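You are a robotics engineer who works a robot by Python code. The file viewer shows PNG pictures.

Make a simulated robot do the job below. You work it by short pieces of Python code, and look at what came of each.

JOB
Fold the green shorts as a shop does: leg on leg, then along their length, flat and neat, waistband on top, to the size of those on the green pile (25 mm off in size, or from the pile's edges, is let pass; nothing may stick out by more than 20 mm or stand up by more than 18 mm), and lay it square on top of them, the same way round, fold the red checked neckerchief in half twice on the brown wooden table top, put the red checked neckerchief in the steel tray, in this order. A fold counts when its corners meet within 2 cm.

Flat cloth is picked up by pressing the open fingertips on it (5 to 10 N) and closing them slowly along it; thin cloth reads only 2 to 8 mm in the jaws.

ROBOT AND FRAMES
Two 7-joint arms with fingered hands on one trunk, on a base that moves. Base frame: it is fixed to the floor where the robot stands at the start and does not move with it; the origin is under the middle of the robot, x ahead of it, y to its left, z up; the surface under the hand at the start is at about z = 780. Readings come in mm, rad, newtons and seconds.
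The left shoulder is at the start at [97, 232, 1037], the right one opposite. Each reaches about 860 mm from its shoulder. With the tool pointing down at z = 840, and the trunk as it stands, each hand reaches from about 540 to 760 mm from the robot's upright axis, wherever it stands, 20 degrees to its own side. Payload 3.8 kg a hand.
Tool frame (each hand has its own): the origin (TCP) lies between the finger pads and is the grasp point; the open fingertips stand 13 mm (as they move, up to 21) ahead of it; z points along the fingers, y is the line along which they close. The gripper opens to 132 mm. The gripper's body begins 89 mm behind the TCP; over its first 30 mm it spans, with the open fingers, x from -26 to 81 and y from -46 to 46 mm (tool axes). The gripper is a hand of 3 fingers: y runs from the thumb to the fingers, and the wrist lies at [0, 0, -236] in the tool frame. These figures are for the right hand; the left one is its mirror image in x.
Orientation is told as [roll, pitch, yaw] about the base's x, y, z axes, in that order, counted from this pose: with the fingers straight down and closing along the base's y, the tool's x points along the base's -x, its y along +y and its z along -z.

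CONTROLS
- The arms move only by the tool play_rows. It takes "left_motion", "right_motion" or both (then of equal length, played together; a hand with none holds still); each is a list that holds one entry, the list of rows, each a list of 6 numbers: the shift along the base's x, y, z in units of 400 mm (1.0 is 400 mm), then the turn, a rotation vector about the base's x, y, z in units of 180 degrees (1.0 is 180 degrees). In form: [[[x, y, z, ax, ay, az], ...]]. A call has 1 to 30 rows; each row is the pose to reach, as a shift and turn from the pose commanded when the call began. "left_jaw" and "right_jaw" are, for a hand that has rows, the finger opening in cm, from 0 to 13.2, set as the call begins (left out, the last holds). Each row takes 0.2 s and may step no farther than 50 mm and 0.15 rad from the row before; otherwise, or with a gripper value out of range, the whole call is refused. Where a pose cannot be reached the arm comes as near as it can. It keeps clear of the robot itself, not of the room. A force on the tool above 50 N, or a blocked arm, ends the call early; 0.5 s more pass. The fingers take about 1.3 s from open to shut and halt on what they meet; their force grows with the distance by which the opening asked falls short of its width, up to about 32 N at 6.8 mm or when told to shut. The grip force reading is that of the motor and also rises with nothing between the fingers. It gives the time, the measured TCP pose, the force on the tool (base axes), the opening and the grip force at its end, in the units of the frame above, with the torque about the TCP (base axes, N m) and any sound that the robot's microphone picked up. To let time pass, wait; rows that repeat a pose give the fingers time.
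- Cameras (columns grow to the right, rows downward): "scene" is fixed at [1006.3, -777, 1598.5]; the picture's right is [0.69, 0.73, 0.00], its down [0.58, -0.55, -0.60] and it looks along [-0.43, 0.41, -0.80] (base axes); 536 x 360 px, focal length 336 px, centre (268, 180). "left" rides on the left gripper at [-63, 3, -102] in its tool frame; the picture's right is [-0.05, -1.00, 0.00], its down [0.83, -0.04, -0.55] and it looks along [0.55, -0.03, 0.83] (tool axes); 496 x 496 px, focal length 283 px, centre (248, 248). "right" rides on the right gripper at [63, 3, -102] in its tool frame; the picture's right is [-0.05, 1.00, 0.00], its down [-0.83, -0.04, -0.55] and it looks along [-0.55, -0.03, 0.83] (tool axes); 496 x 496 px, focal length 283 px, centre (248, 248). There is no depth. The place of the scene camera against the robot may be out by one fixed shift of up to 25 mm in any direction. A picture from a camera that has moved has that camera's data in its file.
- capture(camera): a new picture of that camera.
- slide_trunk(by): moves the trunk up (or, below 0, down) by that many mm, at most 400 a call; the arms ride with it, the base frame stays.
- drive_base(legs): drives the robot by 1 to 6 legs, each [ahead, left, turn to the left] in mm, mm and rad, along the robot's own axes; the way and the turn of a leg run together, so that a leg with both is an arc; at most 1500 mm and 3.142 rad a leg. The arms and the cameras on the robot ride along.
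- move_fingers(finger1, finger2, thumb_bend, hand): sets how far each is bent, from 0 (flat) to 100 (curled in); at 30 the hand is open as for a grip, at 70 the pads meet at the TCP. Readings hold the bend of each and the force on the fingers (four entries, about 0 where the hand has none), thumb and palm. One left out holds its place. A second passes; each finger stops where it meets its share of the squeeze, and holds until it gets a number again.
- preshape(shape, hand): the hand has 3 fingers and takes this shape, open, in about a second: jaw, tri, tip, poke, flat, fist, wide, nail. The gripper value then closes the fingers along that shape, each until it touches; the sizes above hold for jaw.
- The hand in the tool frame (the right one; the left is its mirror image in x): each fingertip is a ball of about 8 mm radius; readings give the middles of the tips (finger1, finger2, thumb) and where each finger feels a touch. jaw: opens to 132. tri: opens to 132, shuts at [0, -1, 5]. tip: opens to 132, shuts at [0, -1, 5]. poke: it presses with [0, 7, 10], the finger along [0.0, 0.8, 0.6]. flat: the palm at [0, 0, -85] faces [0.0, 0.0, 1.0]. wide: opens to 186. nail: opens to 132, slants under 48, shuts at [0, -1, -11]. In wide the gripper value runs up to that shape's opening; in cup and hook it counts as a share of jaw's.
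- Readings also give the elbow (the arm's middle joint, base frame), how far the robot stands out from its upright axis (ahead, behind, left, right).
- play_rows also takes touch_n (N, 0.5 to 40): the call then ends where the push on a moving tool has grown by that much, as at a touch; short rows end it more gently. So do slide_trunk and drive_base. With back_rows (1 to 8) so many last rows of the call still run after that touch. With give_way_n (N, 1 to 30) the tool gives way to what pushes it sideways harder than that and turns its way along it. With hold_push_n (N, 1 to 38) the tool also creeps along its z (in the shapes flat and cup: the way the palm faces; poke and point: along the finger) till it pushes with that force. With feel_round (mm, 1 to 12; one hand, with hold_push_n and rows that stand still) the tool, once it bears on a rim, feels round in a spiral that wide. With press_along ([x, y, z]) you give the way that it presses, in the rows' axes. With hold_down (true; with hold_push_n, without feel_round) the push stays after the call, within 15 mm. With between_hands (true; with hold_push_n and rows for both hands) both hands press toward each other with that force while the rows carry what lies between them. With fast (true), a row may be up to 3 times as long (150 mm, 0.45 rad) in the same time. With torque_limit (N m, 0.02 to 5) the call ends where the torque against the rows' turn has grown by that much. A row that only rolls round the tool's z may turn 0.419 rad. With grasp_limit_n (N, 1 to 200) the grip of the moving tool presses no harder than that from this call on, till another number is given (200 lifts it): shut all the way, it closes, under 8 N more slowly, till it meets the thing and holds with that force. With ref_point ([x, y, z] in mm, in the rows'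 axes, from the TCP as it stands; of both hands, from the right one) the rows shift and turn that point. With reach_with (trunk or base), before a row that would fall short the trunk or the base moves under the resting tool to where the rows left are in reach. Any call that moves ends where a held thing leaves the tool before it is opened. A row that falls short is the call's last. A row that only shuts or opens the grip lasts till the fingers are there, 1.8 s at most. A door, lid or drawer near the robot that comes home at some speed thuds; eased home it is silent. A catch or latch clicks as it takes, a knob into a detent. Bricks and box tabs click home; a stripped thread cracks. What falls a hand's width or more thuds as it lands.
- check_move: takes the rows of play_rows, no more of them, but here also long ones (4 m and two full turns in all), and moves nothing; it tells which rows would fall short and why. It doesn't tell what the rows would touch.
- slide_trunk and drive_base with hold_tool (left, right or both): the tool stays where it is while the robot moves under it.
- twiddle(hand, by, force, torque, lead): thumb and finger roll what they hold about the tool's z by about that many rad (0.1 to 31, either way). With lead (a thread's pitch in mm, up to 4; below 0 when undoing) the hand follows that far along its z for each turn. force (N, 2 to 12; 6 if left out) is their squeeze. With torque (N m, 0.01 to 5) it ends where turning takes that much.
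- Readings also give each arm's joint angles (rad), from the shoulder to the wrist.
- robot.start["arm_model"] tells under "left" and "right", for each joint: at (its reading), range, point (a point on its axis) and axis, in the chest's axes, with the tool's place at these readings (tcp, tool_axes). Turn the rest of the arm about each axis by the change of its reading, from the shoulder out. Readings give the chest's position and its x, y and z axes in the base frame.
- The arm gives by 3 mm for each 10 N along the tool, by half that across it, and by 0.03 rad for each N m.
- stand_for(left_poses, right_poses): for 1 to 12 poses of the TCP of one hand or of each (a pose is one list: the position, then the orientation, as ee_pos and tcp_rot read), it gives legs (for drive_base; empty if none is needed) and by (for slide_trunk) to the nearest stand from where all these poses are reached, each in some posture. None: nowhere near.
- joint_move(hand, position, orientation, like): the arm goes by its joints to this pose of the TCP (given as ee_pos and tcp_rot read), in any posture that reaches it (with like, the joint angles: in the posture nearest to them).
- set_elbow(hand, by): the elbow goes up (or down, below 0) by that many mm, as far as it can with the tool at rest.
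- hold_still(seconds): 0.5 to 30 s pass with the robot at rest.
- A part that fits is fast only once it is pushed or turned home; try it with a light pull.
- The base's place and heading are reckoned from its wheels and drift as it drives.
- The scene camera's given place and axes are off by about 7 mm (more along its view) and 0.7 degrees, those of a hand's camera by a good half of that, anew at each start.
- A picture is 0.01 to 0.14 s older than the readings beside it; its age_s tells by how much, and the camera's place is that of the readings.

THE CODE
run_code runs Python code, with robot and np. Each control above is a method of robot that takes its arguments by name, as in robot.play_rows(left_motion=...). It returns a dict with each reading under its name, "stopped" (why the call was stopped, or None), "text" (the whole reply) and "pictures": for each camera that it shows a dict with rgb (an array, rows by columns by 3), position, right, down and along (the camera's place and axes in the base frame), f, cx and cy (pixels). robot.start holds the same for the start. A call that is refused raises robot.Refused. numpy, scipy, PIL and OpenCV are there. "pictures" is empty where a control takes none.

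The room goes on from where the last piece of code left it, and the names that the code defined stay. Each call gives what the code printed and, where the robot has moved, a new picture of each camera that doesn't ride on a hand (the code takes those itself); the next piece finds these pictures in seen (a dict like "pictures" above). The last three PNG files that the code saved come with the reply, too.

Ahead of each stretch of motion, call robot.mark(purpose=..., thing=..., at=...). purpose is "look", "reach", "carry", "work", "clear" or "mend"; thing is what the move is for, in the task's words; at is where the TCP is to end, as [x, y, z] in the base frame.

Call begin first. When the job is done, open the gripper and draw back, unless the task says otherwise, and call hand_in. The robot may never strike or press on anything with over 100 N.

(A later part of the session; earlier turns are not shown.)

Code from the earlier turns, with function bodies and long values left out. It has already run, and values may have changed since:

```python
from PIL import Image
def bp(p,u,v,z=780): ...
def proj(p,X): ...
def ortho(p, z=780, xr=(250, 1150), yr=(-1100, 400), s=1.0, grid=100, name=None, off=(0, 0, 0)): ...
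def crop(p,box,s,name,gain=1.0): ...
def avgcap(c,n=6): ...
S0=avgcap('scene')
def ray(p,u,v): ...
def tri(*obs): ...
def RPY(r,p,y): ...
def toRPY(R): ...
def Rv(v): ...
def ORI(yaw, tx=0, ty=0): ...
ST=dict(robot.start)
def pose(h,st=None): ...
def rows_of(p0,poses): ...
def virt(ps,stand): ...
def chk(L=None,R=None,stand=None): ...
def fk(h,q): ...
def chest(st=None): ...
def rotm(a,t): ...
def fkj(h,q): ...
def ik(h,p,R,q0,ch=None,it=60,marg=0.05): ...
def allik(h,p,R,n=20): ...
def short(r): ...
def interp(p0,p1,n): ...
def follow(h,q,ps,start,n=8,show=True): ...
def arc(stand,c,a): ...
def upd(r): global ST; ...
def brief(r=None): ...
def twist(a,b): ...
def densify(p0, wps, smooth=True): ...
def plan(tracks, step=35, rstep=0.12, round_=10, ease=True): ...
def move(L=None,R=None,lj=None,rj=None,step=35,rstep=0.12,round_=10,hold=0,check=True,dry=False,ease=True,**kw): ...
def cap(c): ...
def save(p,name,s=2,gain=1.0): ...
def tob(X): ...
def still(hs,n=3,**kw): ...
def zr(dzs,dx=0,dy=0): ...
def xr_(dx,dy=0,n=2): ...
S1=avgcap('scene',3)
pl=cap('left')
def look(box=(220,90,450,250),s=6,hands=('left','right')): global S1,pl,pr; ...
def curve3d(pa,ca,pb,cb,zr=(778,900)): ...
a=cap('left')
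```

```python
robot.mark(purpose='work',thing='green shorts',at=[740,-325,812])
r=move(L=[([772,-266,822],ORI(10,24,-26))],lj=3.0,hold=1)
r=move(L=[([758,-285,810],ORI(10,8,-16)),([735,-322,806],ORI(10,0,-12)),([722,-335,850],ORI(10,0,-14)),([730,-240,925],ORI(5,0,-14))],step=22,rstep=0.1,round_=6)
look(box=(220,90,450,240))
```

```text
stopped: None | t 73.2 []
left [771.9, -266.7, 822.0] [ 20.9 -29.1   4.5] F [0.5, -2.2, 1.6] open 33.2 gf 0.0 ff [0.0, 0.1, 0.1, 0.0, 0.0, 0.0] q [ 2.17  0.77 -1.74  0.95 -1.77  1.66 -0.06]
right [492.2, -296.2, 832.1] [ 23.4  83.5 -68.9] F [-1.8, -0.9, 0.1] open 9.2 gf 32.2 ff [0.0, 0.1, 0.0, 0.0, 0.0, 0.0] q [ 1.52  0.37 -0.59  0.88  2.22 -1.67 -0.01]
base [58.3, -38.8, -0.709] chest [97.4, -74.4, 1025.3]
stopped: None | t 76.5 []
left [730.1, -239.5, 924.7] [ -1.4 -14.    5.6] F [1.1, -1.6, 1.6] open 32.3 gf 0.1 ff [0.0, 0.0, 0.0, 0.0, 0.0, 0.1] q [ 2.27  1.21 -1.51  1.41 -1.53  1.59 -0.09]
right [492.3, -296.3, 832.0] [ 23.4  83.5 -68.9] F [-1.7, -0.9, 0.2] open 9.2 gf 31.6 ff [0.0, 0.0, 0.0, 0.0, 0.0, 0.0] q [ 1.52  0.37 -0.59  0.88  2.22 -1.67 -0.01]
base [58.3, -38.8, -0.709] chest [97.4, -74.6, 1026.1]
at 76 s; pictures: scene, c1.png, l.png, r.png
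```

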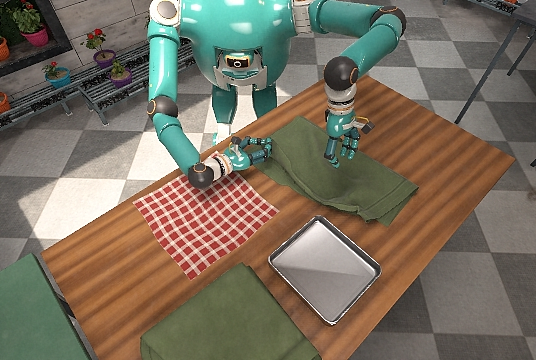

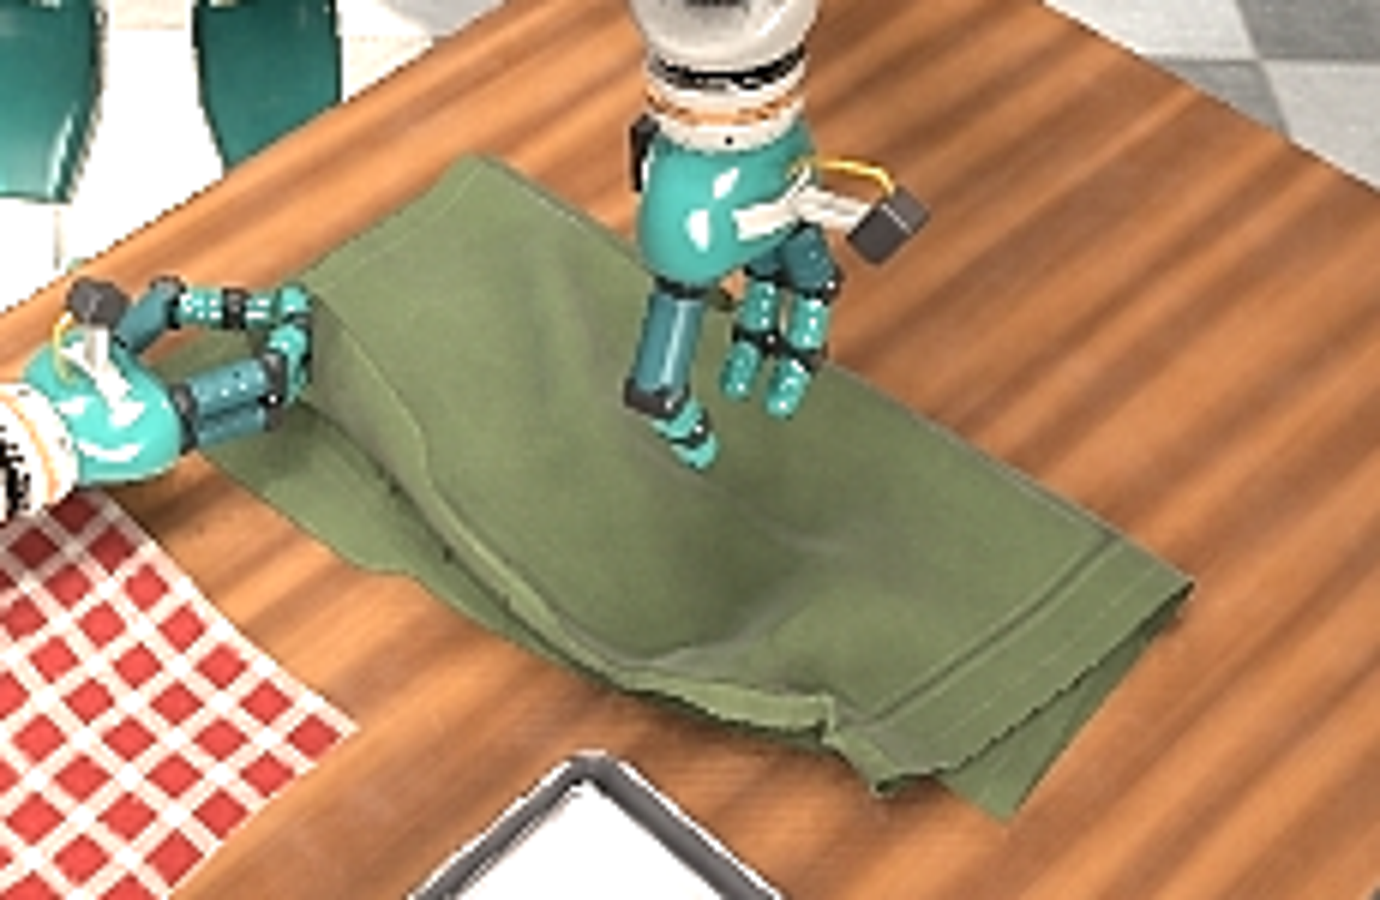

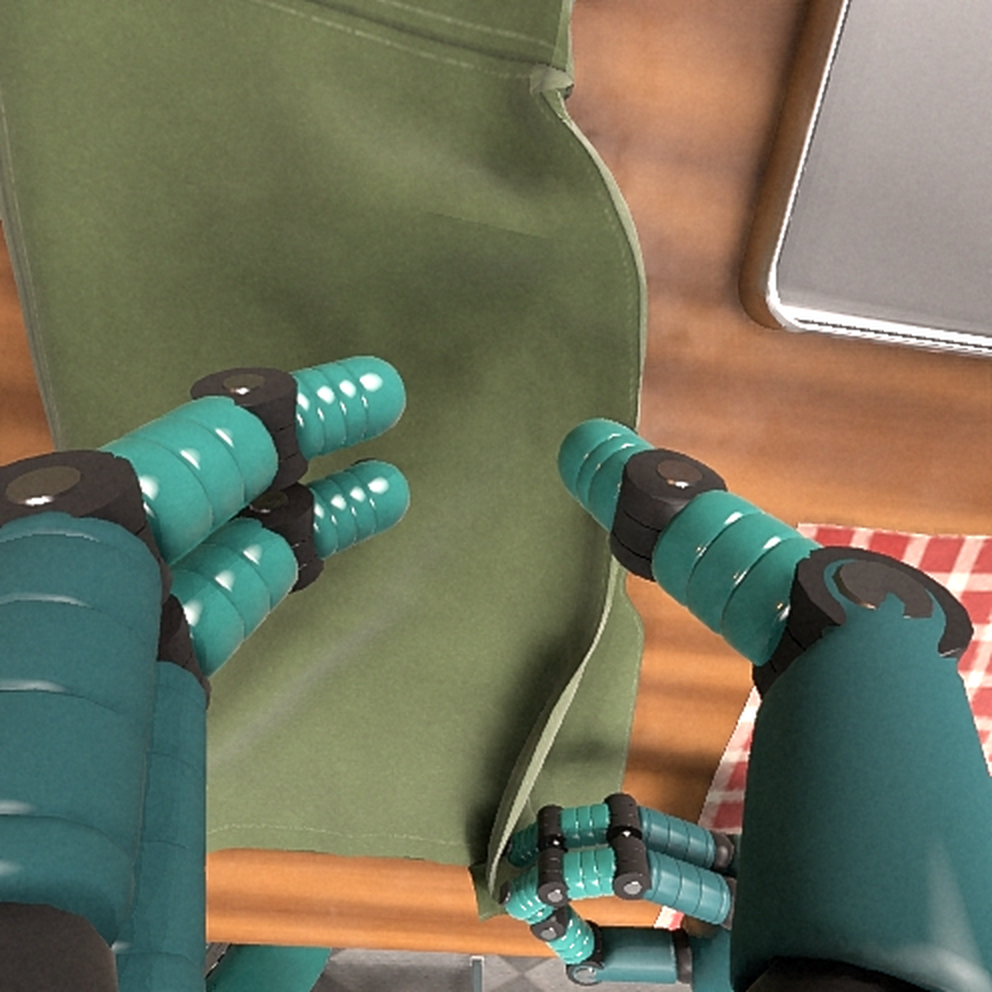

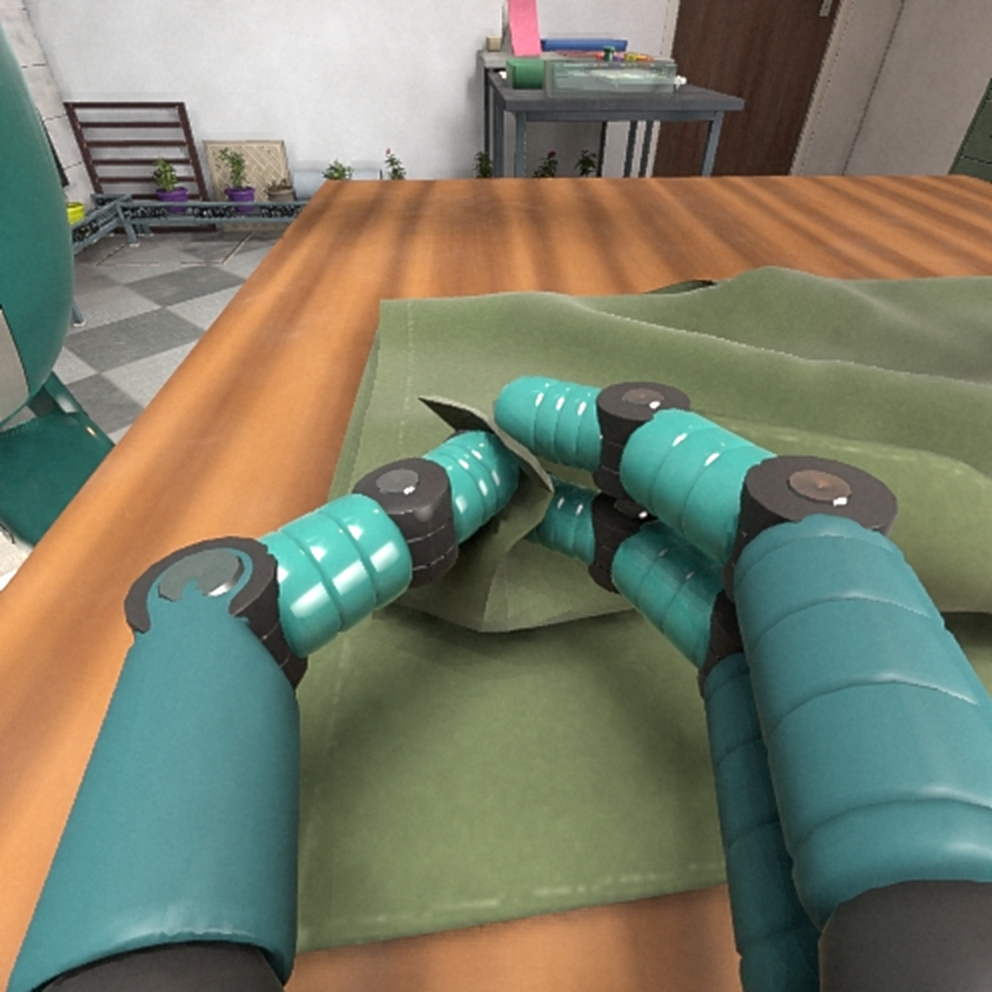

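```python
robot.mark(purpose='mend',thing='green shorts',at=[845,-252,870])
r=move(L=[([845,-252,870],ORI(0,0,-22))],lj=4.0,step=30)
look(box=(320,150,440,240),s=10,hands=('left',))
ortho(pl,z=786,xr=(700,1000),yr=(-380,-20),s=3,grid=20,name='o1.png')
```

```text
stopped: None | t 78.1 []
left [845.4, -252.0, 870.4] [  0.1 -21.7  -0.3] F [0.6, -1.3, 1.3] open 41.8 gf 0.0 ff [0.0, 0.0, 0.0, 0.0, 0.0, 0.0] q [ 2.15  1.05 -1.54  0.97 -1.67  1.38 -0.44]
right [492.3, -296.3, 832.2] [ 23.4  83.5 -68.9] F [-1.7, -0.9, 0.0] open 9.2 gf 32.3 ff [0.0, 0.0, 0.0, 0.0, 0.0, 0.0] q [ 1.52  0.37 -0.59  0.88  2.22 -1.67 -0.01]
base [58.3, -38.8, -0.709] chest [97.4, -74.6, 1026.1]
at 78 s; pictures: scene, c1.png, l.png, o1.png
```

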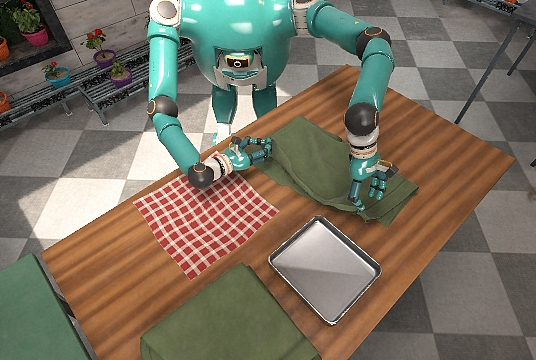

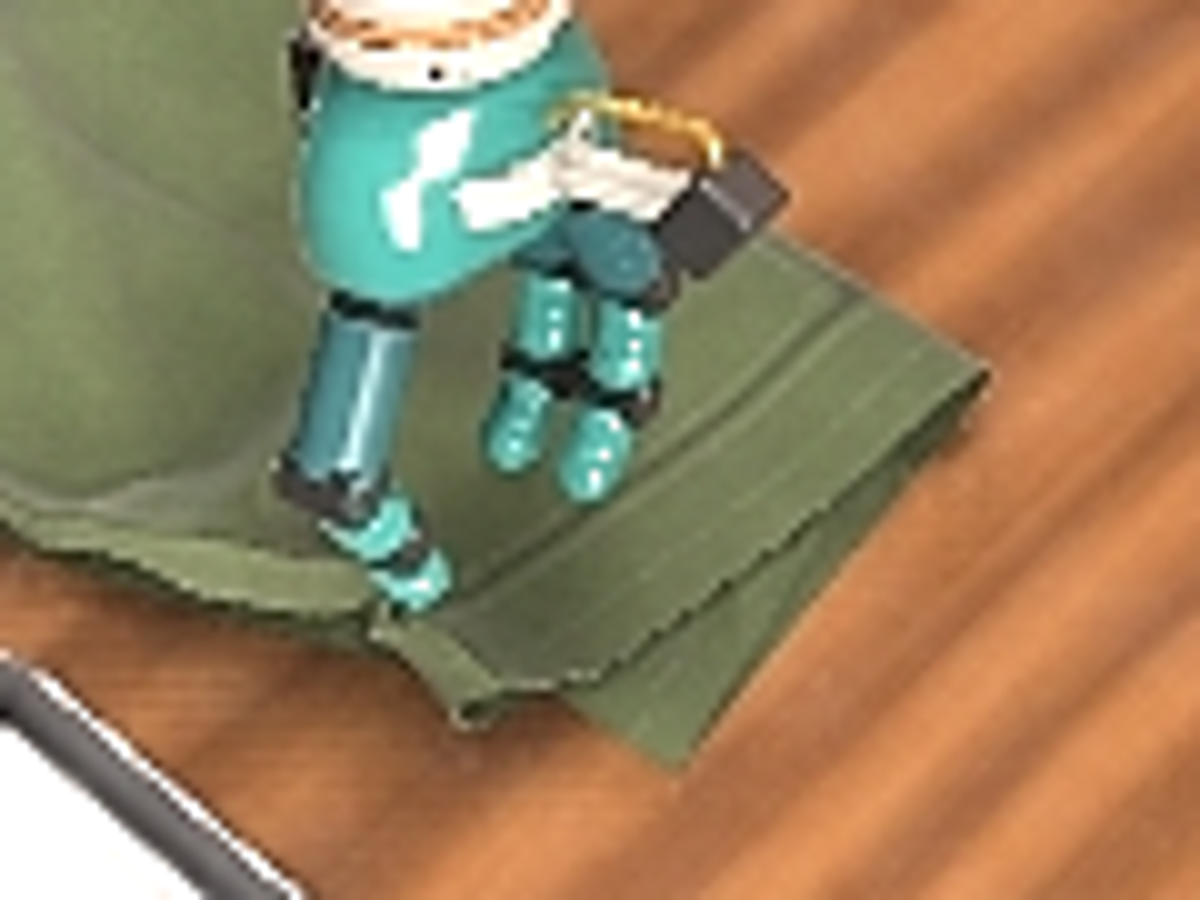

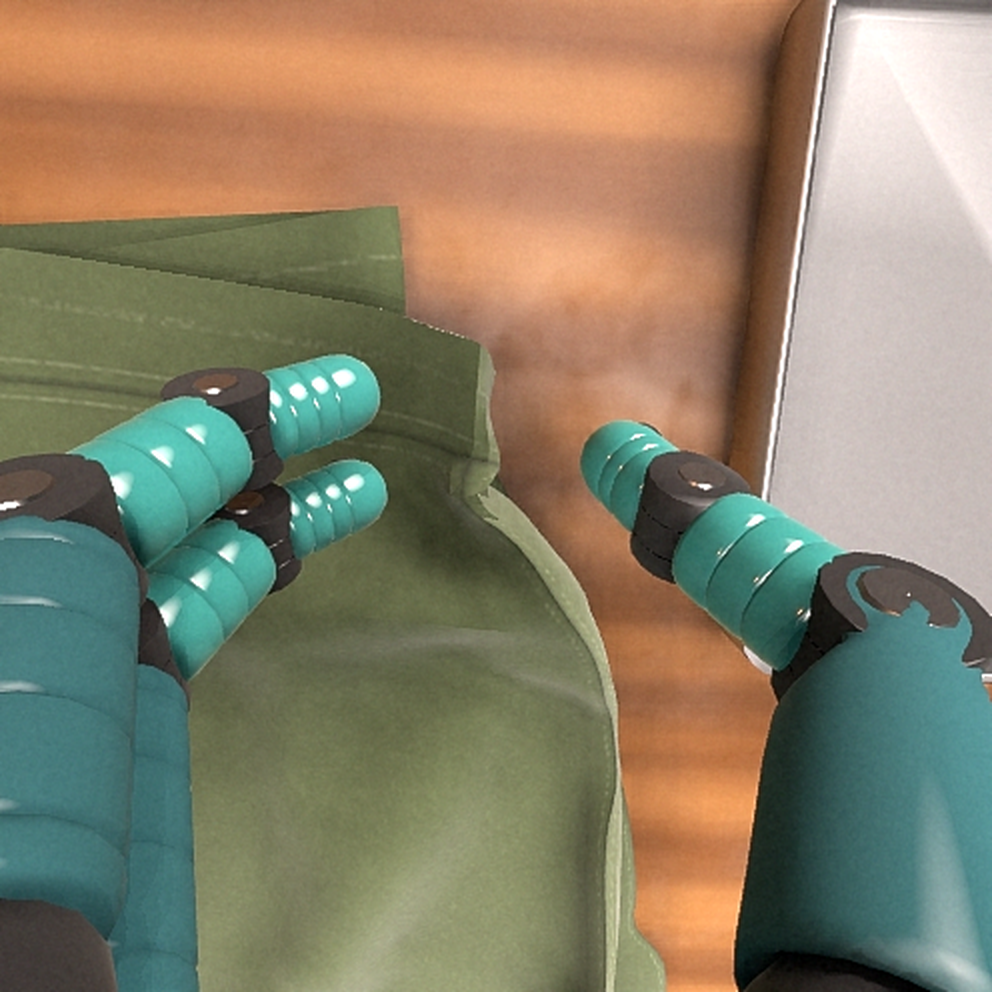

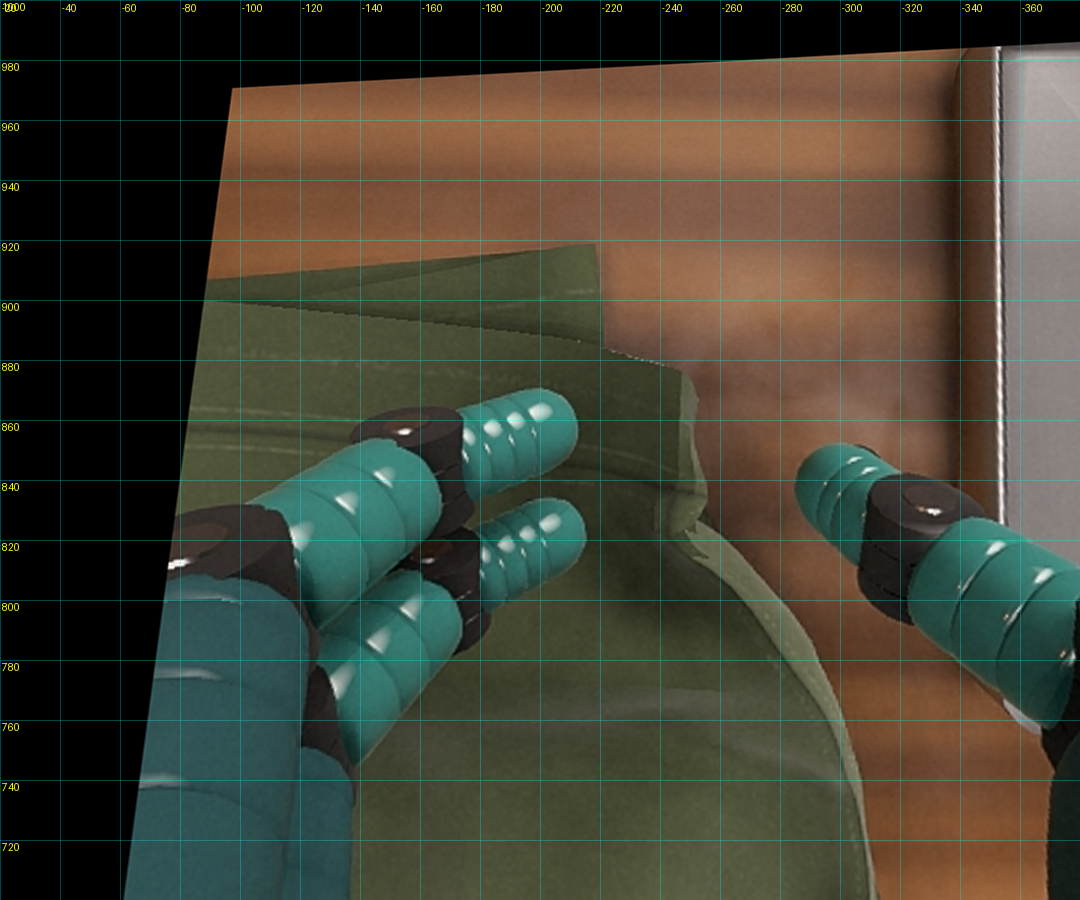

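```python
robot.mark(purpose='clear',thing='green shorts',at=[490,-420,900])
r=move(R=[([489,-310,822],ORI(-90,81,-4))],step=8)
r=move(R=[([486,-320,820],ORI(-90,79,-4))],rj=4.5,hold=2,step=5)
r=move(R=[([486,-365,828],ORI(-90,74,-4)),([490,-420,900],ORI(-90,45,0))],L=[([770,-262,900],ORI(0,0,-16)),([680,-275,910],ORI(0,0,-8))],step=25)
look(box=(220,90,450,240))
```

```text
stopped: None | t 79.3 []
left [845.2, -251.9, 870.5] [  0.1 -21.8  -0.2] F [0.8, -1.3, 1.5] open 41.8 gf 0.1 ff [0.1, 0.1, 0.0, 0.0, 0.1, 0.0] q [ 2.15  1.05 -1.54  0.98 -1.68  1.38 -0.44]
right [488.9, -309.3, 822.0] [ 17.7  80.8 -75.1] F [-1.7, -0.7, 0.0] open 9.2 gf 32.0 ff [0.1, 0.0, 0.0, 0.1, 0.0, 0.0] q [ 1.52  0.4  -0.6   0.88  2.2  -1.68 -0.02]
base [58.3, -38.8, -0.709] chest [97.4, -74.6, 1026.1]
stopped: None | t 80.6 []
left [845.1, -251.8, 870.5] [  0.1 -21.8  -0.2] F [0.8, -1.2, 1.4] open 41.8 gf 0.1 ff [0.0, 0.0, 0.0, 0.1, 0.0, 0.0] q [ 2.15  1.05 -1.54  0.98 -1.68  1.38 -0.44]
right [486.3, -321.1, 820.1] [ 13.7  78.5 -79. ] F [-1.8, -0.6, -0.1] open 46.4 gf 0.1 ff [0.1, 0.0, 0.0, 0.0, 0.0, 0.0] q [ 1.55  0.43 -0.63  0.87  2.21 -1.68 -0.03]
base [58.3, -38.8, -0.709] chest [97.4, -74.5, 1026.1]
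stopped: None | t 83.0 []
left [679.9, -274.9, 909.8] [ 0.  -8.3 -0.1] F [1.0, -1.2, 1.6] open 41.8 gf 0.0 ff [0.0, 0.0, 0.0, 0.0, 0.0, 0.0] q [ 2.26  1.12 -1.49  1.4  -1.44  1.6  -0.09]
right [490.0, -419.9, 899.8] [  0.   45.  -90.1] F [-1.1, -0.2, -0.2] open 46.4 gf 0.0 ff [0.1, 0.1, 0.0, 0.0, 0.0, 0.0] q [ 1.93  0.57 -0.77  0.79  1.94 -1.87  0.07]
base [58.3, -38.8, -0.709] chest [97.3, -74.7, 1026.0]
at 83 s; pictures: scene, c1.png, l.png, r.png
```

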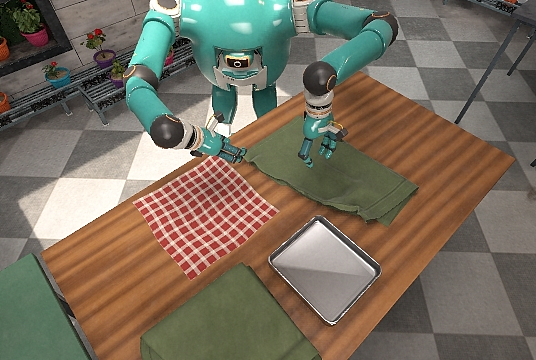

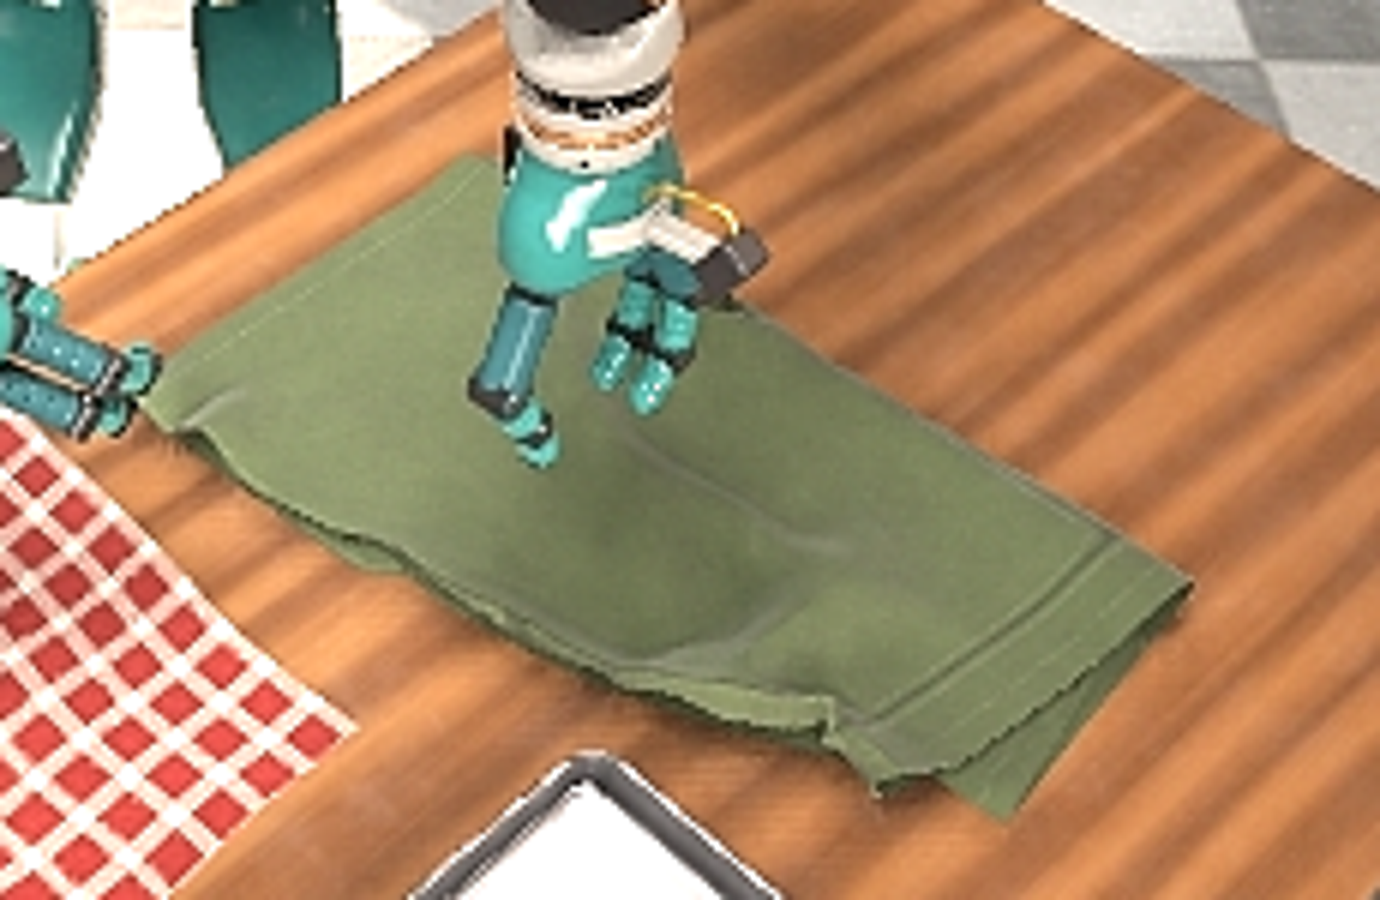

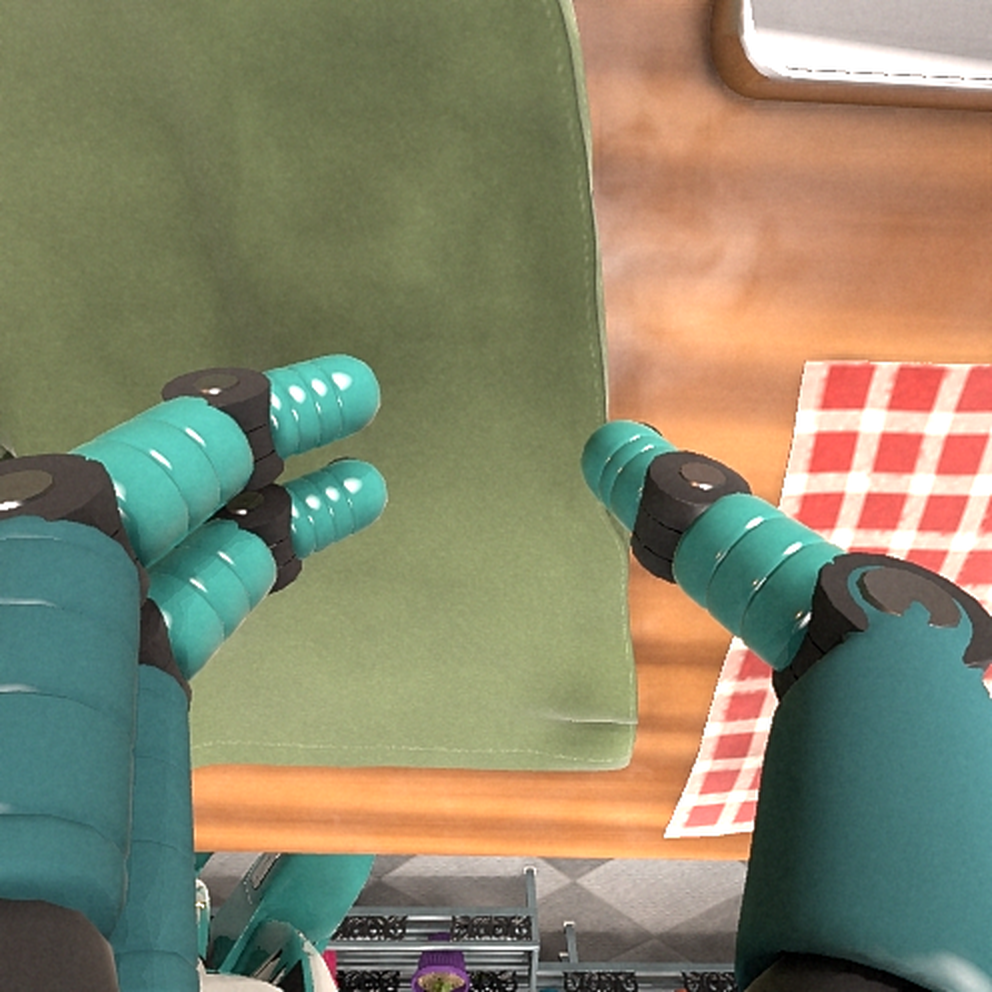

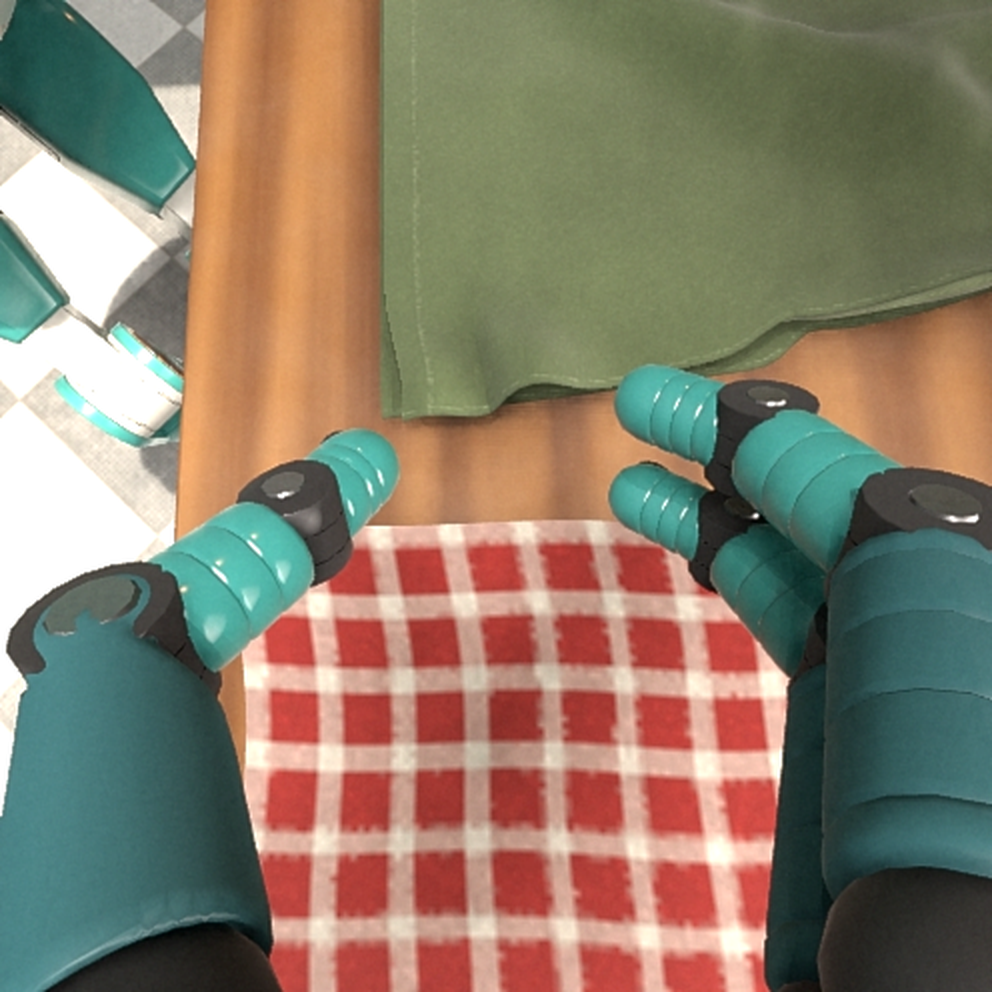

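```python
robot.mark(purpose='reach',thing='green shorts',at=[650,-70,910])
b=ST['robot x, y, heading']
r=upd(robot.drive_base(legs=[twist(b,(75,-215,0))])); brief(r)
robot.mark(purpose='look',thing='green pile',at=[720,-640,1020])
r=move(L=[([680,-20,915],ORI(65,0,0)),([655,-62,915],ORI(90,0,0))],R=[([680,-420,980],ORI(-35,15,-15)),([720,-640,1020],ORI(-18,0,-25))],lj=7.0,rj=7.0,step=45,rstep=0.135)
look(box=(220,90,450,240))
```

```text
stopped: None | t 85.4 []
left [694.4, 23.8, 909.8] [ 0.  -8.3 41.6] F [1.5, -0.6, 1.7] open 41.8 gf 0.1 ff [0.0, 0.1, 0.0, 0.0, 0.0, 0.0] q [ 2.26  1.12 -1.49  1.4  -1.44  1.6  -0.09]
right [648.6, -210.6, 900.0] [  0.   45.  -48.3] F [-0.9, -1.3, 0.0] open 46.4 gf 0.1 ff [0.0, 0.0, 0.0, 0.1, 0.1, 0.1] q [ 1.92  0.57 -0.77  0.8   1.94 -1.87  0.07]
base [73.8, -212.9, 0.015] chest [125.8, -214.0, 1025.9]
stopped: None | t 88.6 []
left [655.5, -62.3, 914.9] [ 0.   0.  89.8] F [3.0, -0.7, 2.9] open 69.1 gf 0.0 ff [0.0, 0.0, 0.1, 0.0, 0.1, 0.0] q [ 2.3   1.01 -1.48  1.43 -1.28  1.61  0.9 ]
right [720.5, -640.3, 1019.8] [  8.4 -23.7 -19.8] F [-0.4, 1.0, 0.1] open 68.6 gf 0.0 ff [0.0, 0.1, 0.0, 0.0, 0.0, 0.0] q [ 1.83  1.46 -0.68  1.33  1.42 -1.69 -0.95]
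base [73.9, -213.2, 0.017] chest [125.8, -214.8, 1027.9]
at 89 s; pictures: scene, c1.png, l.png, r.png
```

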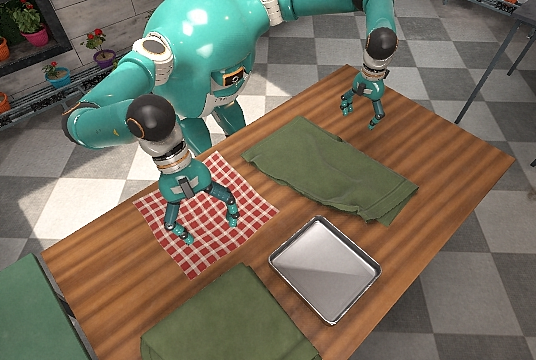

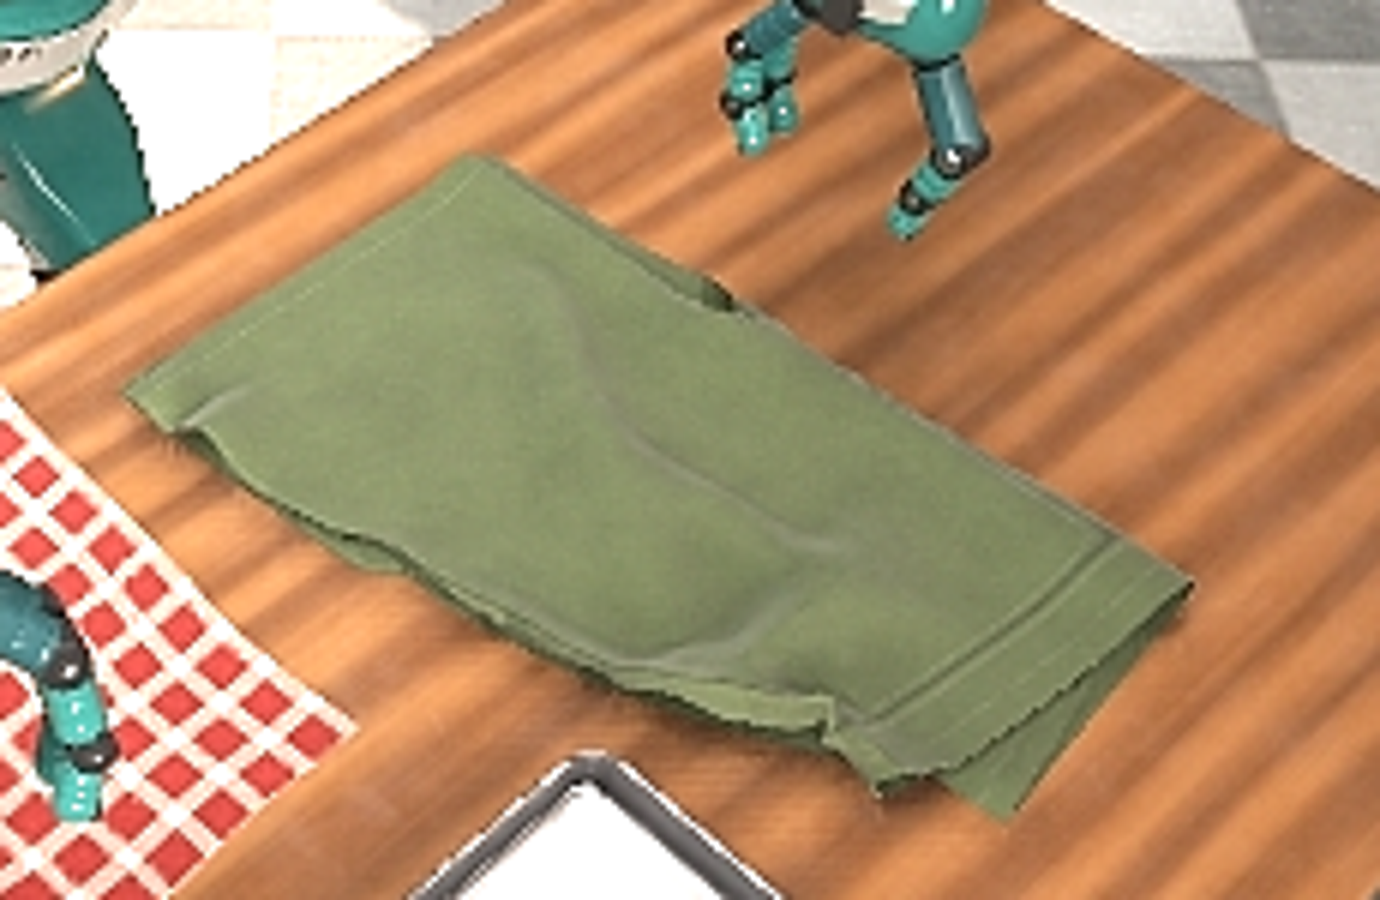

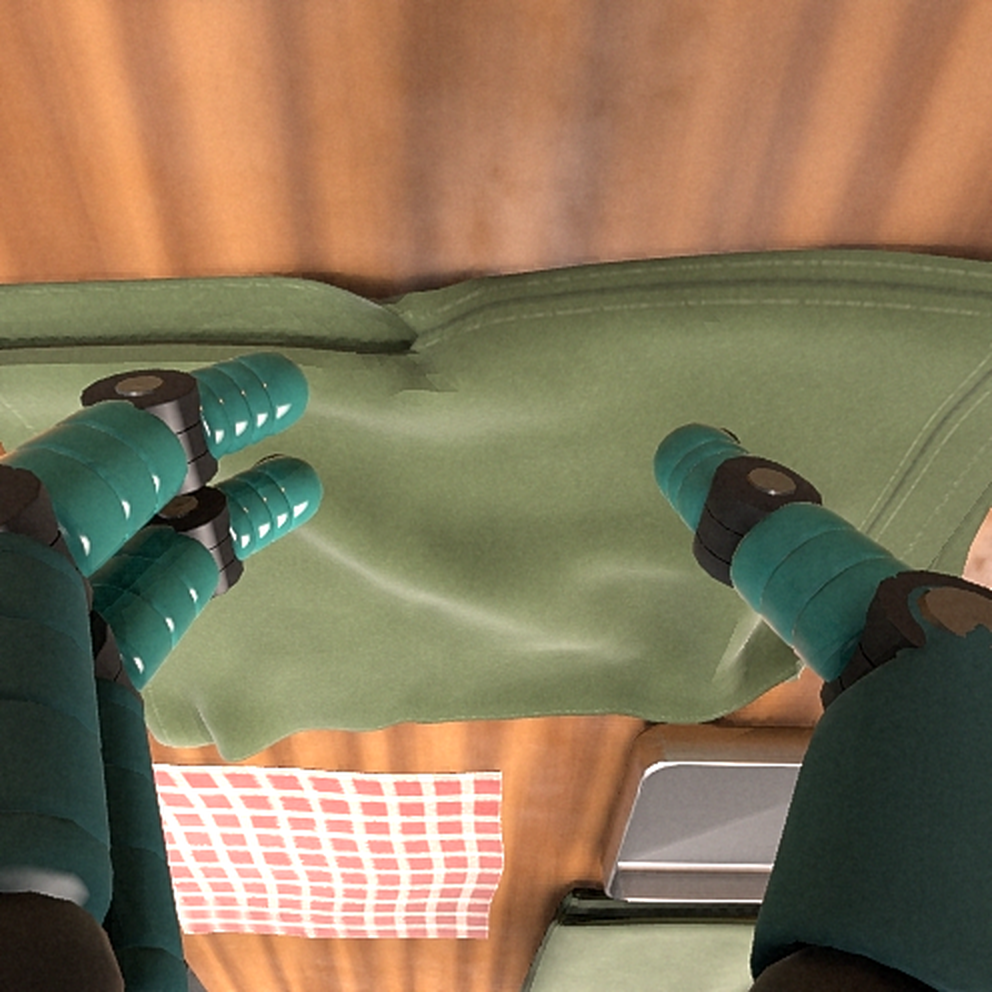

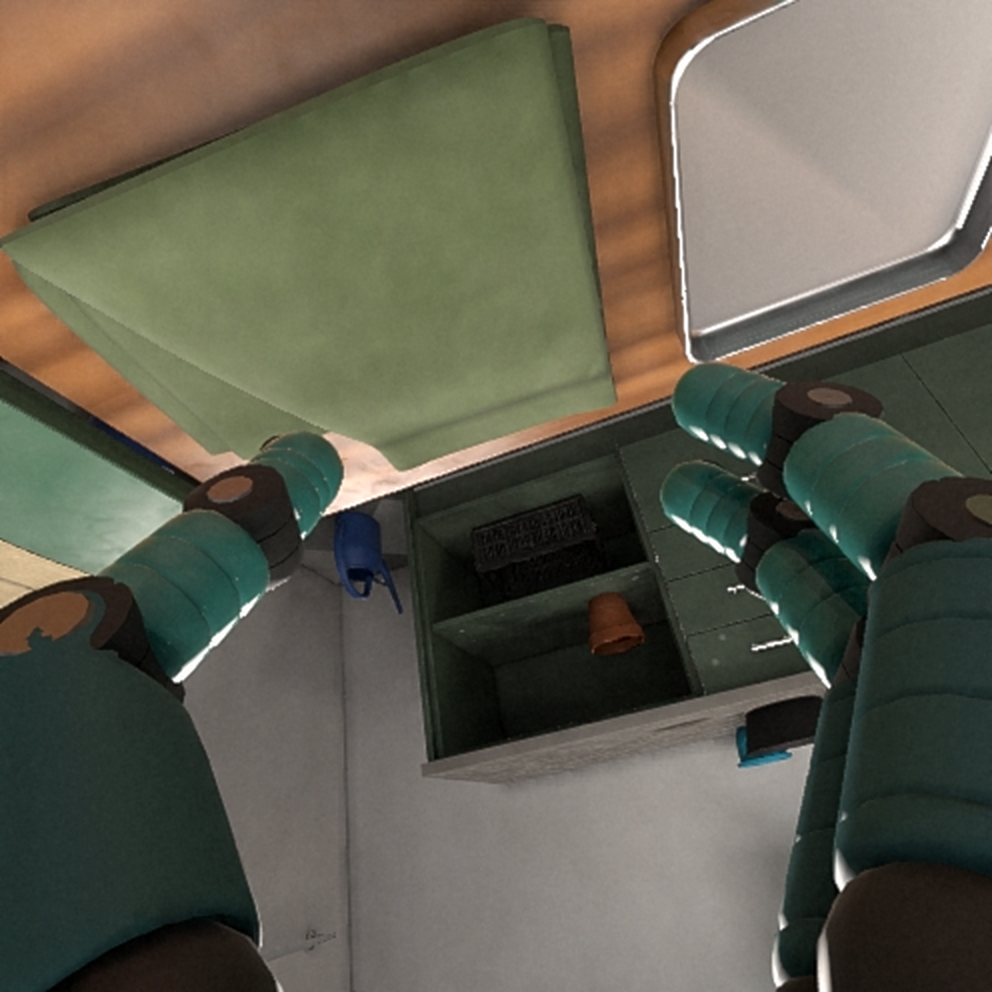

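```python
PP=avgcap('right',5)
im=ortho(PP,z=802,xr=(660,1060),yr=(-1000,-520),s=2.6,grid=50)
Image.fromarray(np.clip(np.array(im)*1.4,0,255).astype('u1')).save('o1.png')
print('top nl',tri((S0,241.4,262.4),(PP,272,10)))
print('top nr',tri((S0,120+150/7,240+680/7),(PP,1,122)))
print('waist corner L',tri((S0,319,353),(PP,308,201.5)))
print('low nl',tri((S0,249,266),(PP,284,14)))
print('tray rim',tri((S0,808/3,778/3),(PP,338,35)),tri((S0,997/3,971/3),(PP,346,179)))
ortho(S1,z=790,xr=(400,950),yr=(-400,20),s=2,grid=50,name='o2.png')
ortho(pl,z=790,xr=(400,950),yr=(-400,20),s=2,grid=50,name='o3.png')
```

```text
top nl (array([ 723.1, -593.4,  821.1]), [5.1, 5.1])
top nr (array([ 707.5, -859.2,  811.3]), [9.1, 9.1])
waist corner L (array([ 985.3, -601. ,  802.8]), [5.8, 5.8])
low nl (array([ 736.4, -582.2,  803.1]), [4.7, 4.7])
tray rim (array([ 762.8, -541. ,  819. ]), [1.9, 1.9]) (array([ 965.8, -537.4,  802.2]), [2.8, 2.8])
at 89 s; pictures: o1.png, o2.png, o3.png
```

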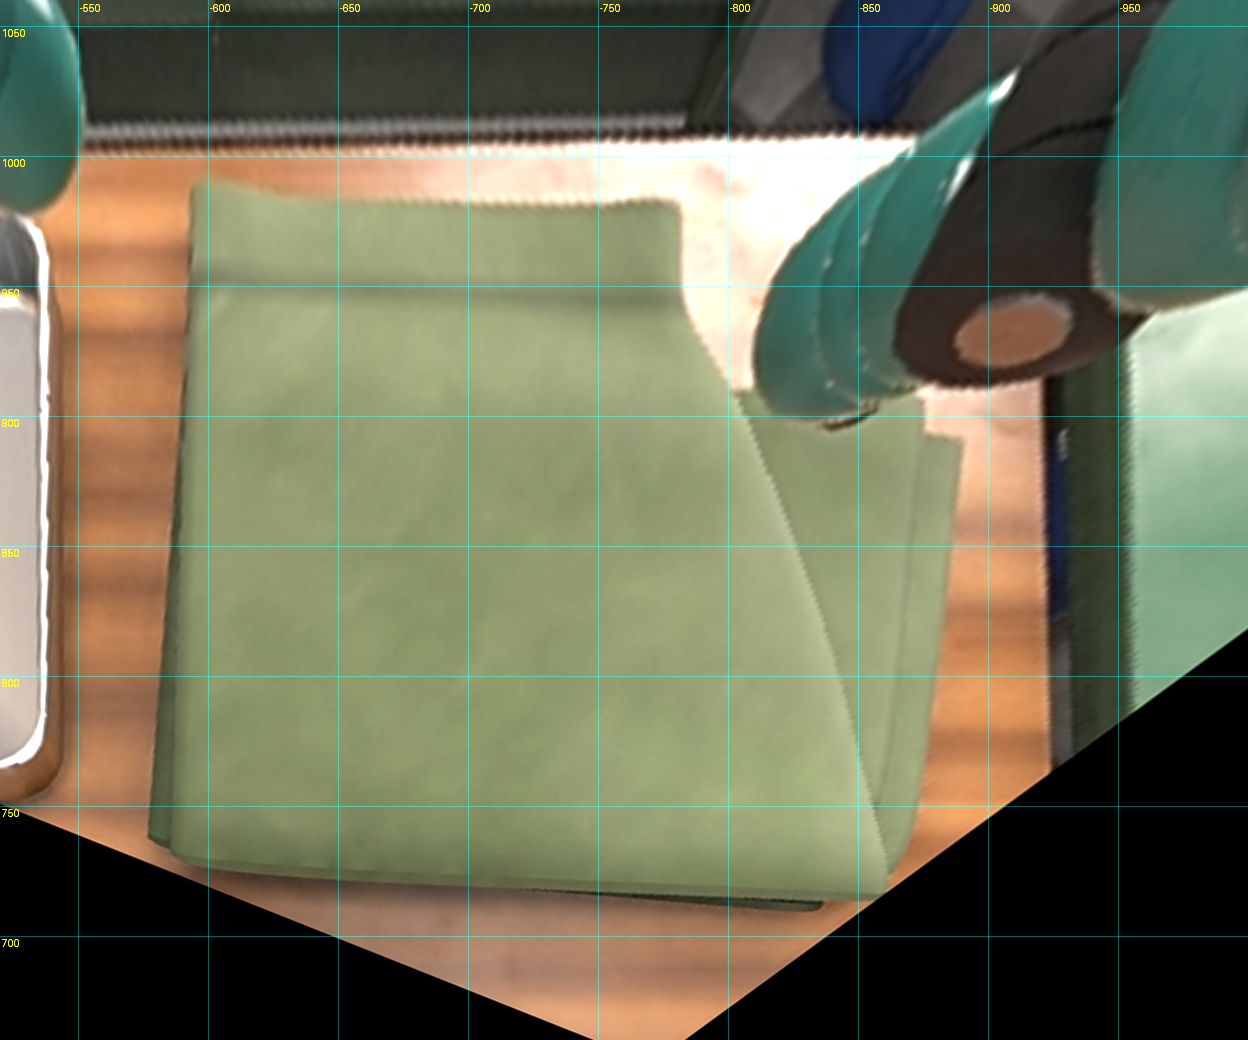

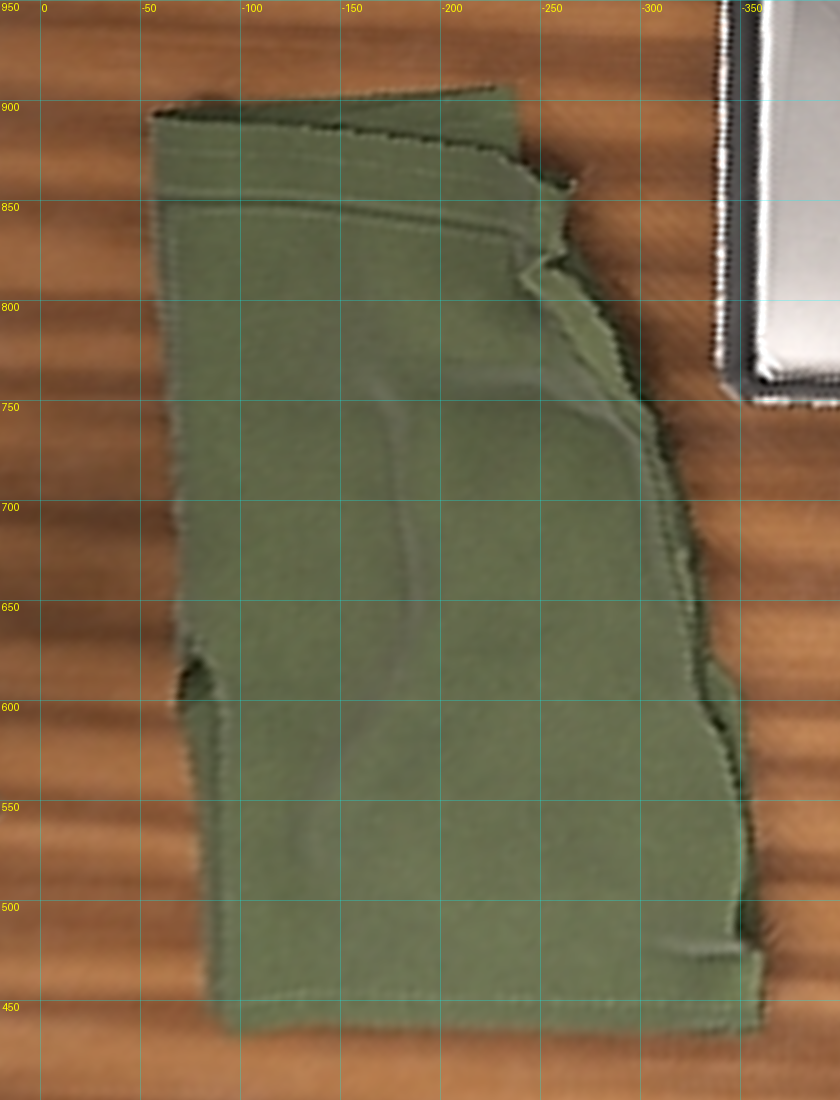

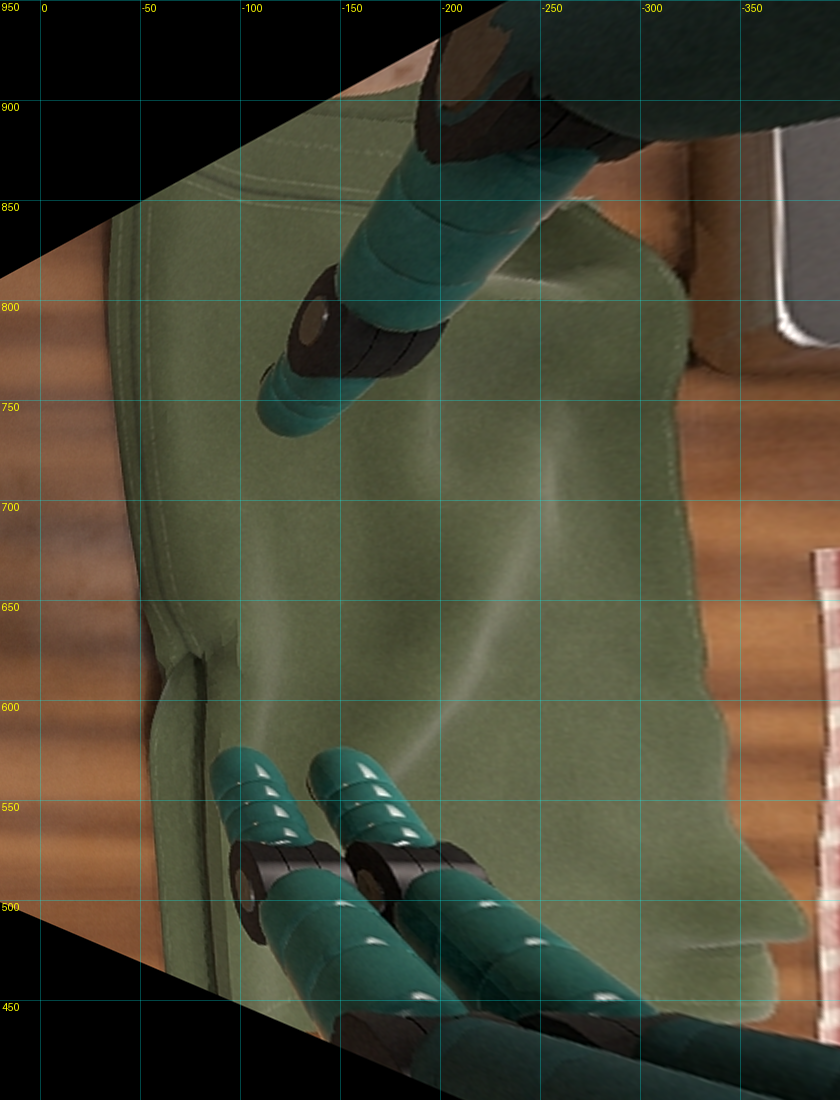

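```python
for ly0,ly1 in [(-25,-32),(-30,-38),(-35,-42)]:
    print(ly0,ly1)
    move(R=[([790,-420,960],ORI(-8,3,ly0)),([850,-250,860],ORI(0,6,ly0)),([850,-250,802],ORI(0,8,ly0)),([898,-228,815],ORI(0,8,ly1))],step=45,dry=True)
```

```text
-25 -32
CHECK 14 rows: right hand would fall short: row 14 (row 14: the arm is stretched; short by 4.0 mm and 0.0 rad; the last pose is in reach with the trunk moved by -50.0 mm; with reach_with the robot looks for a place from which the rows are in reach)
-30 -38
CHECK 14 rows: every row is in reach
-35 -42
CHECK 14 rows: every row is in reach
at 89 s; pictures: scene
```

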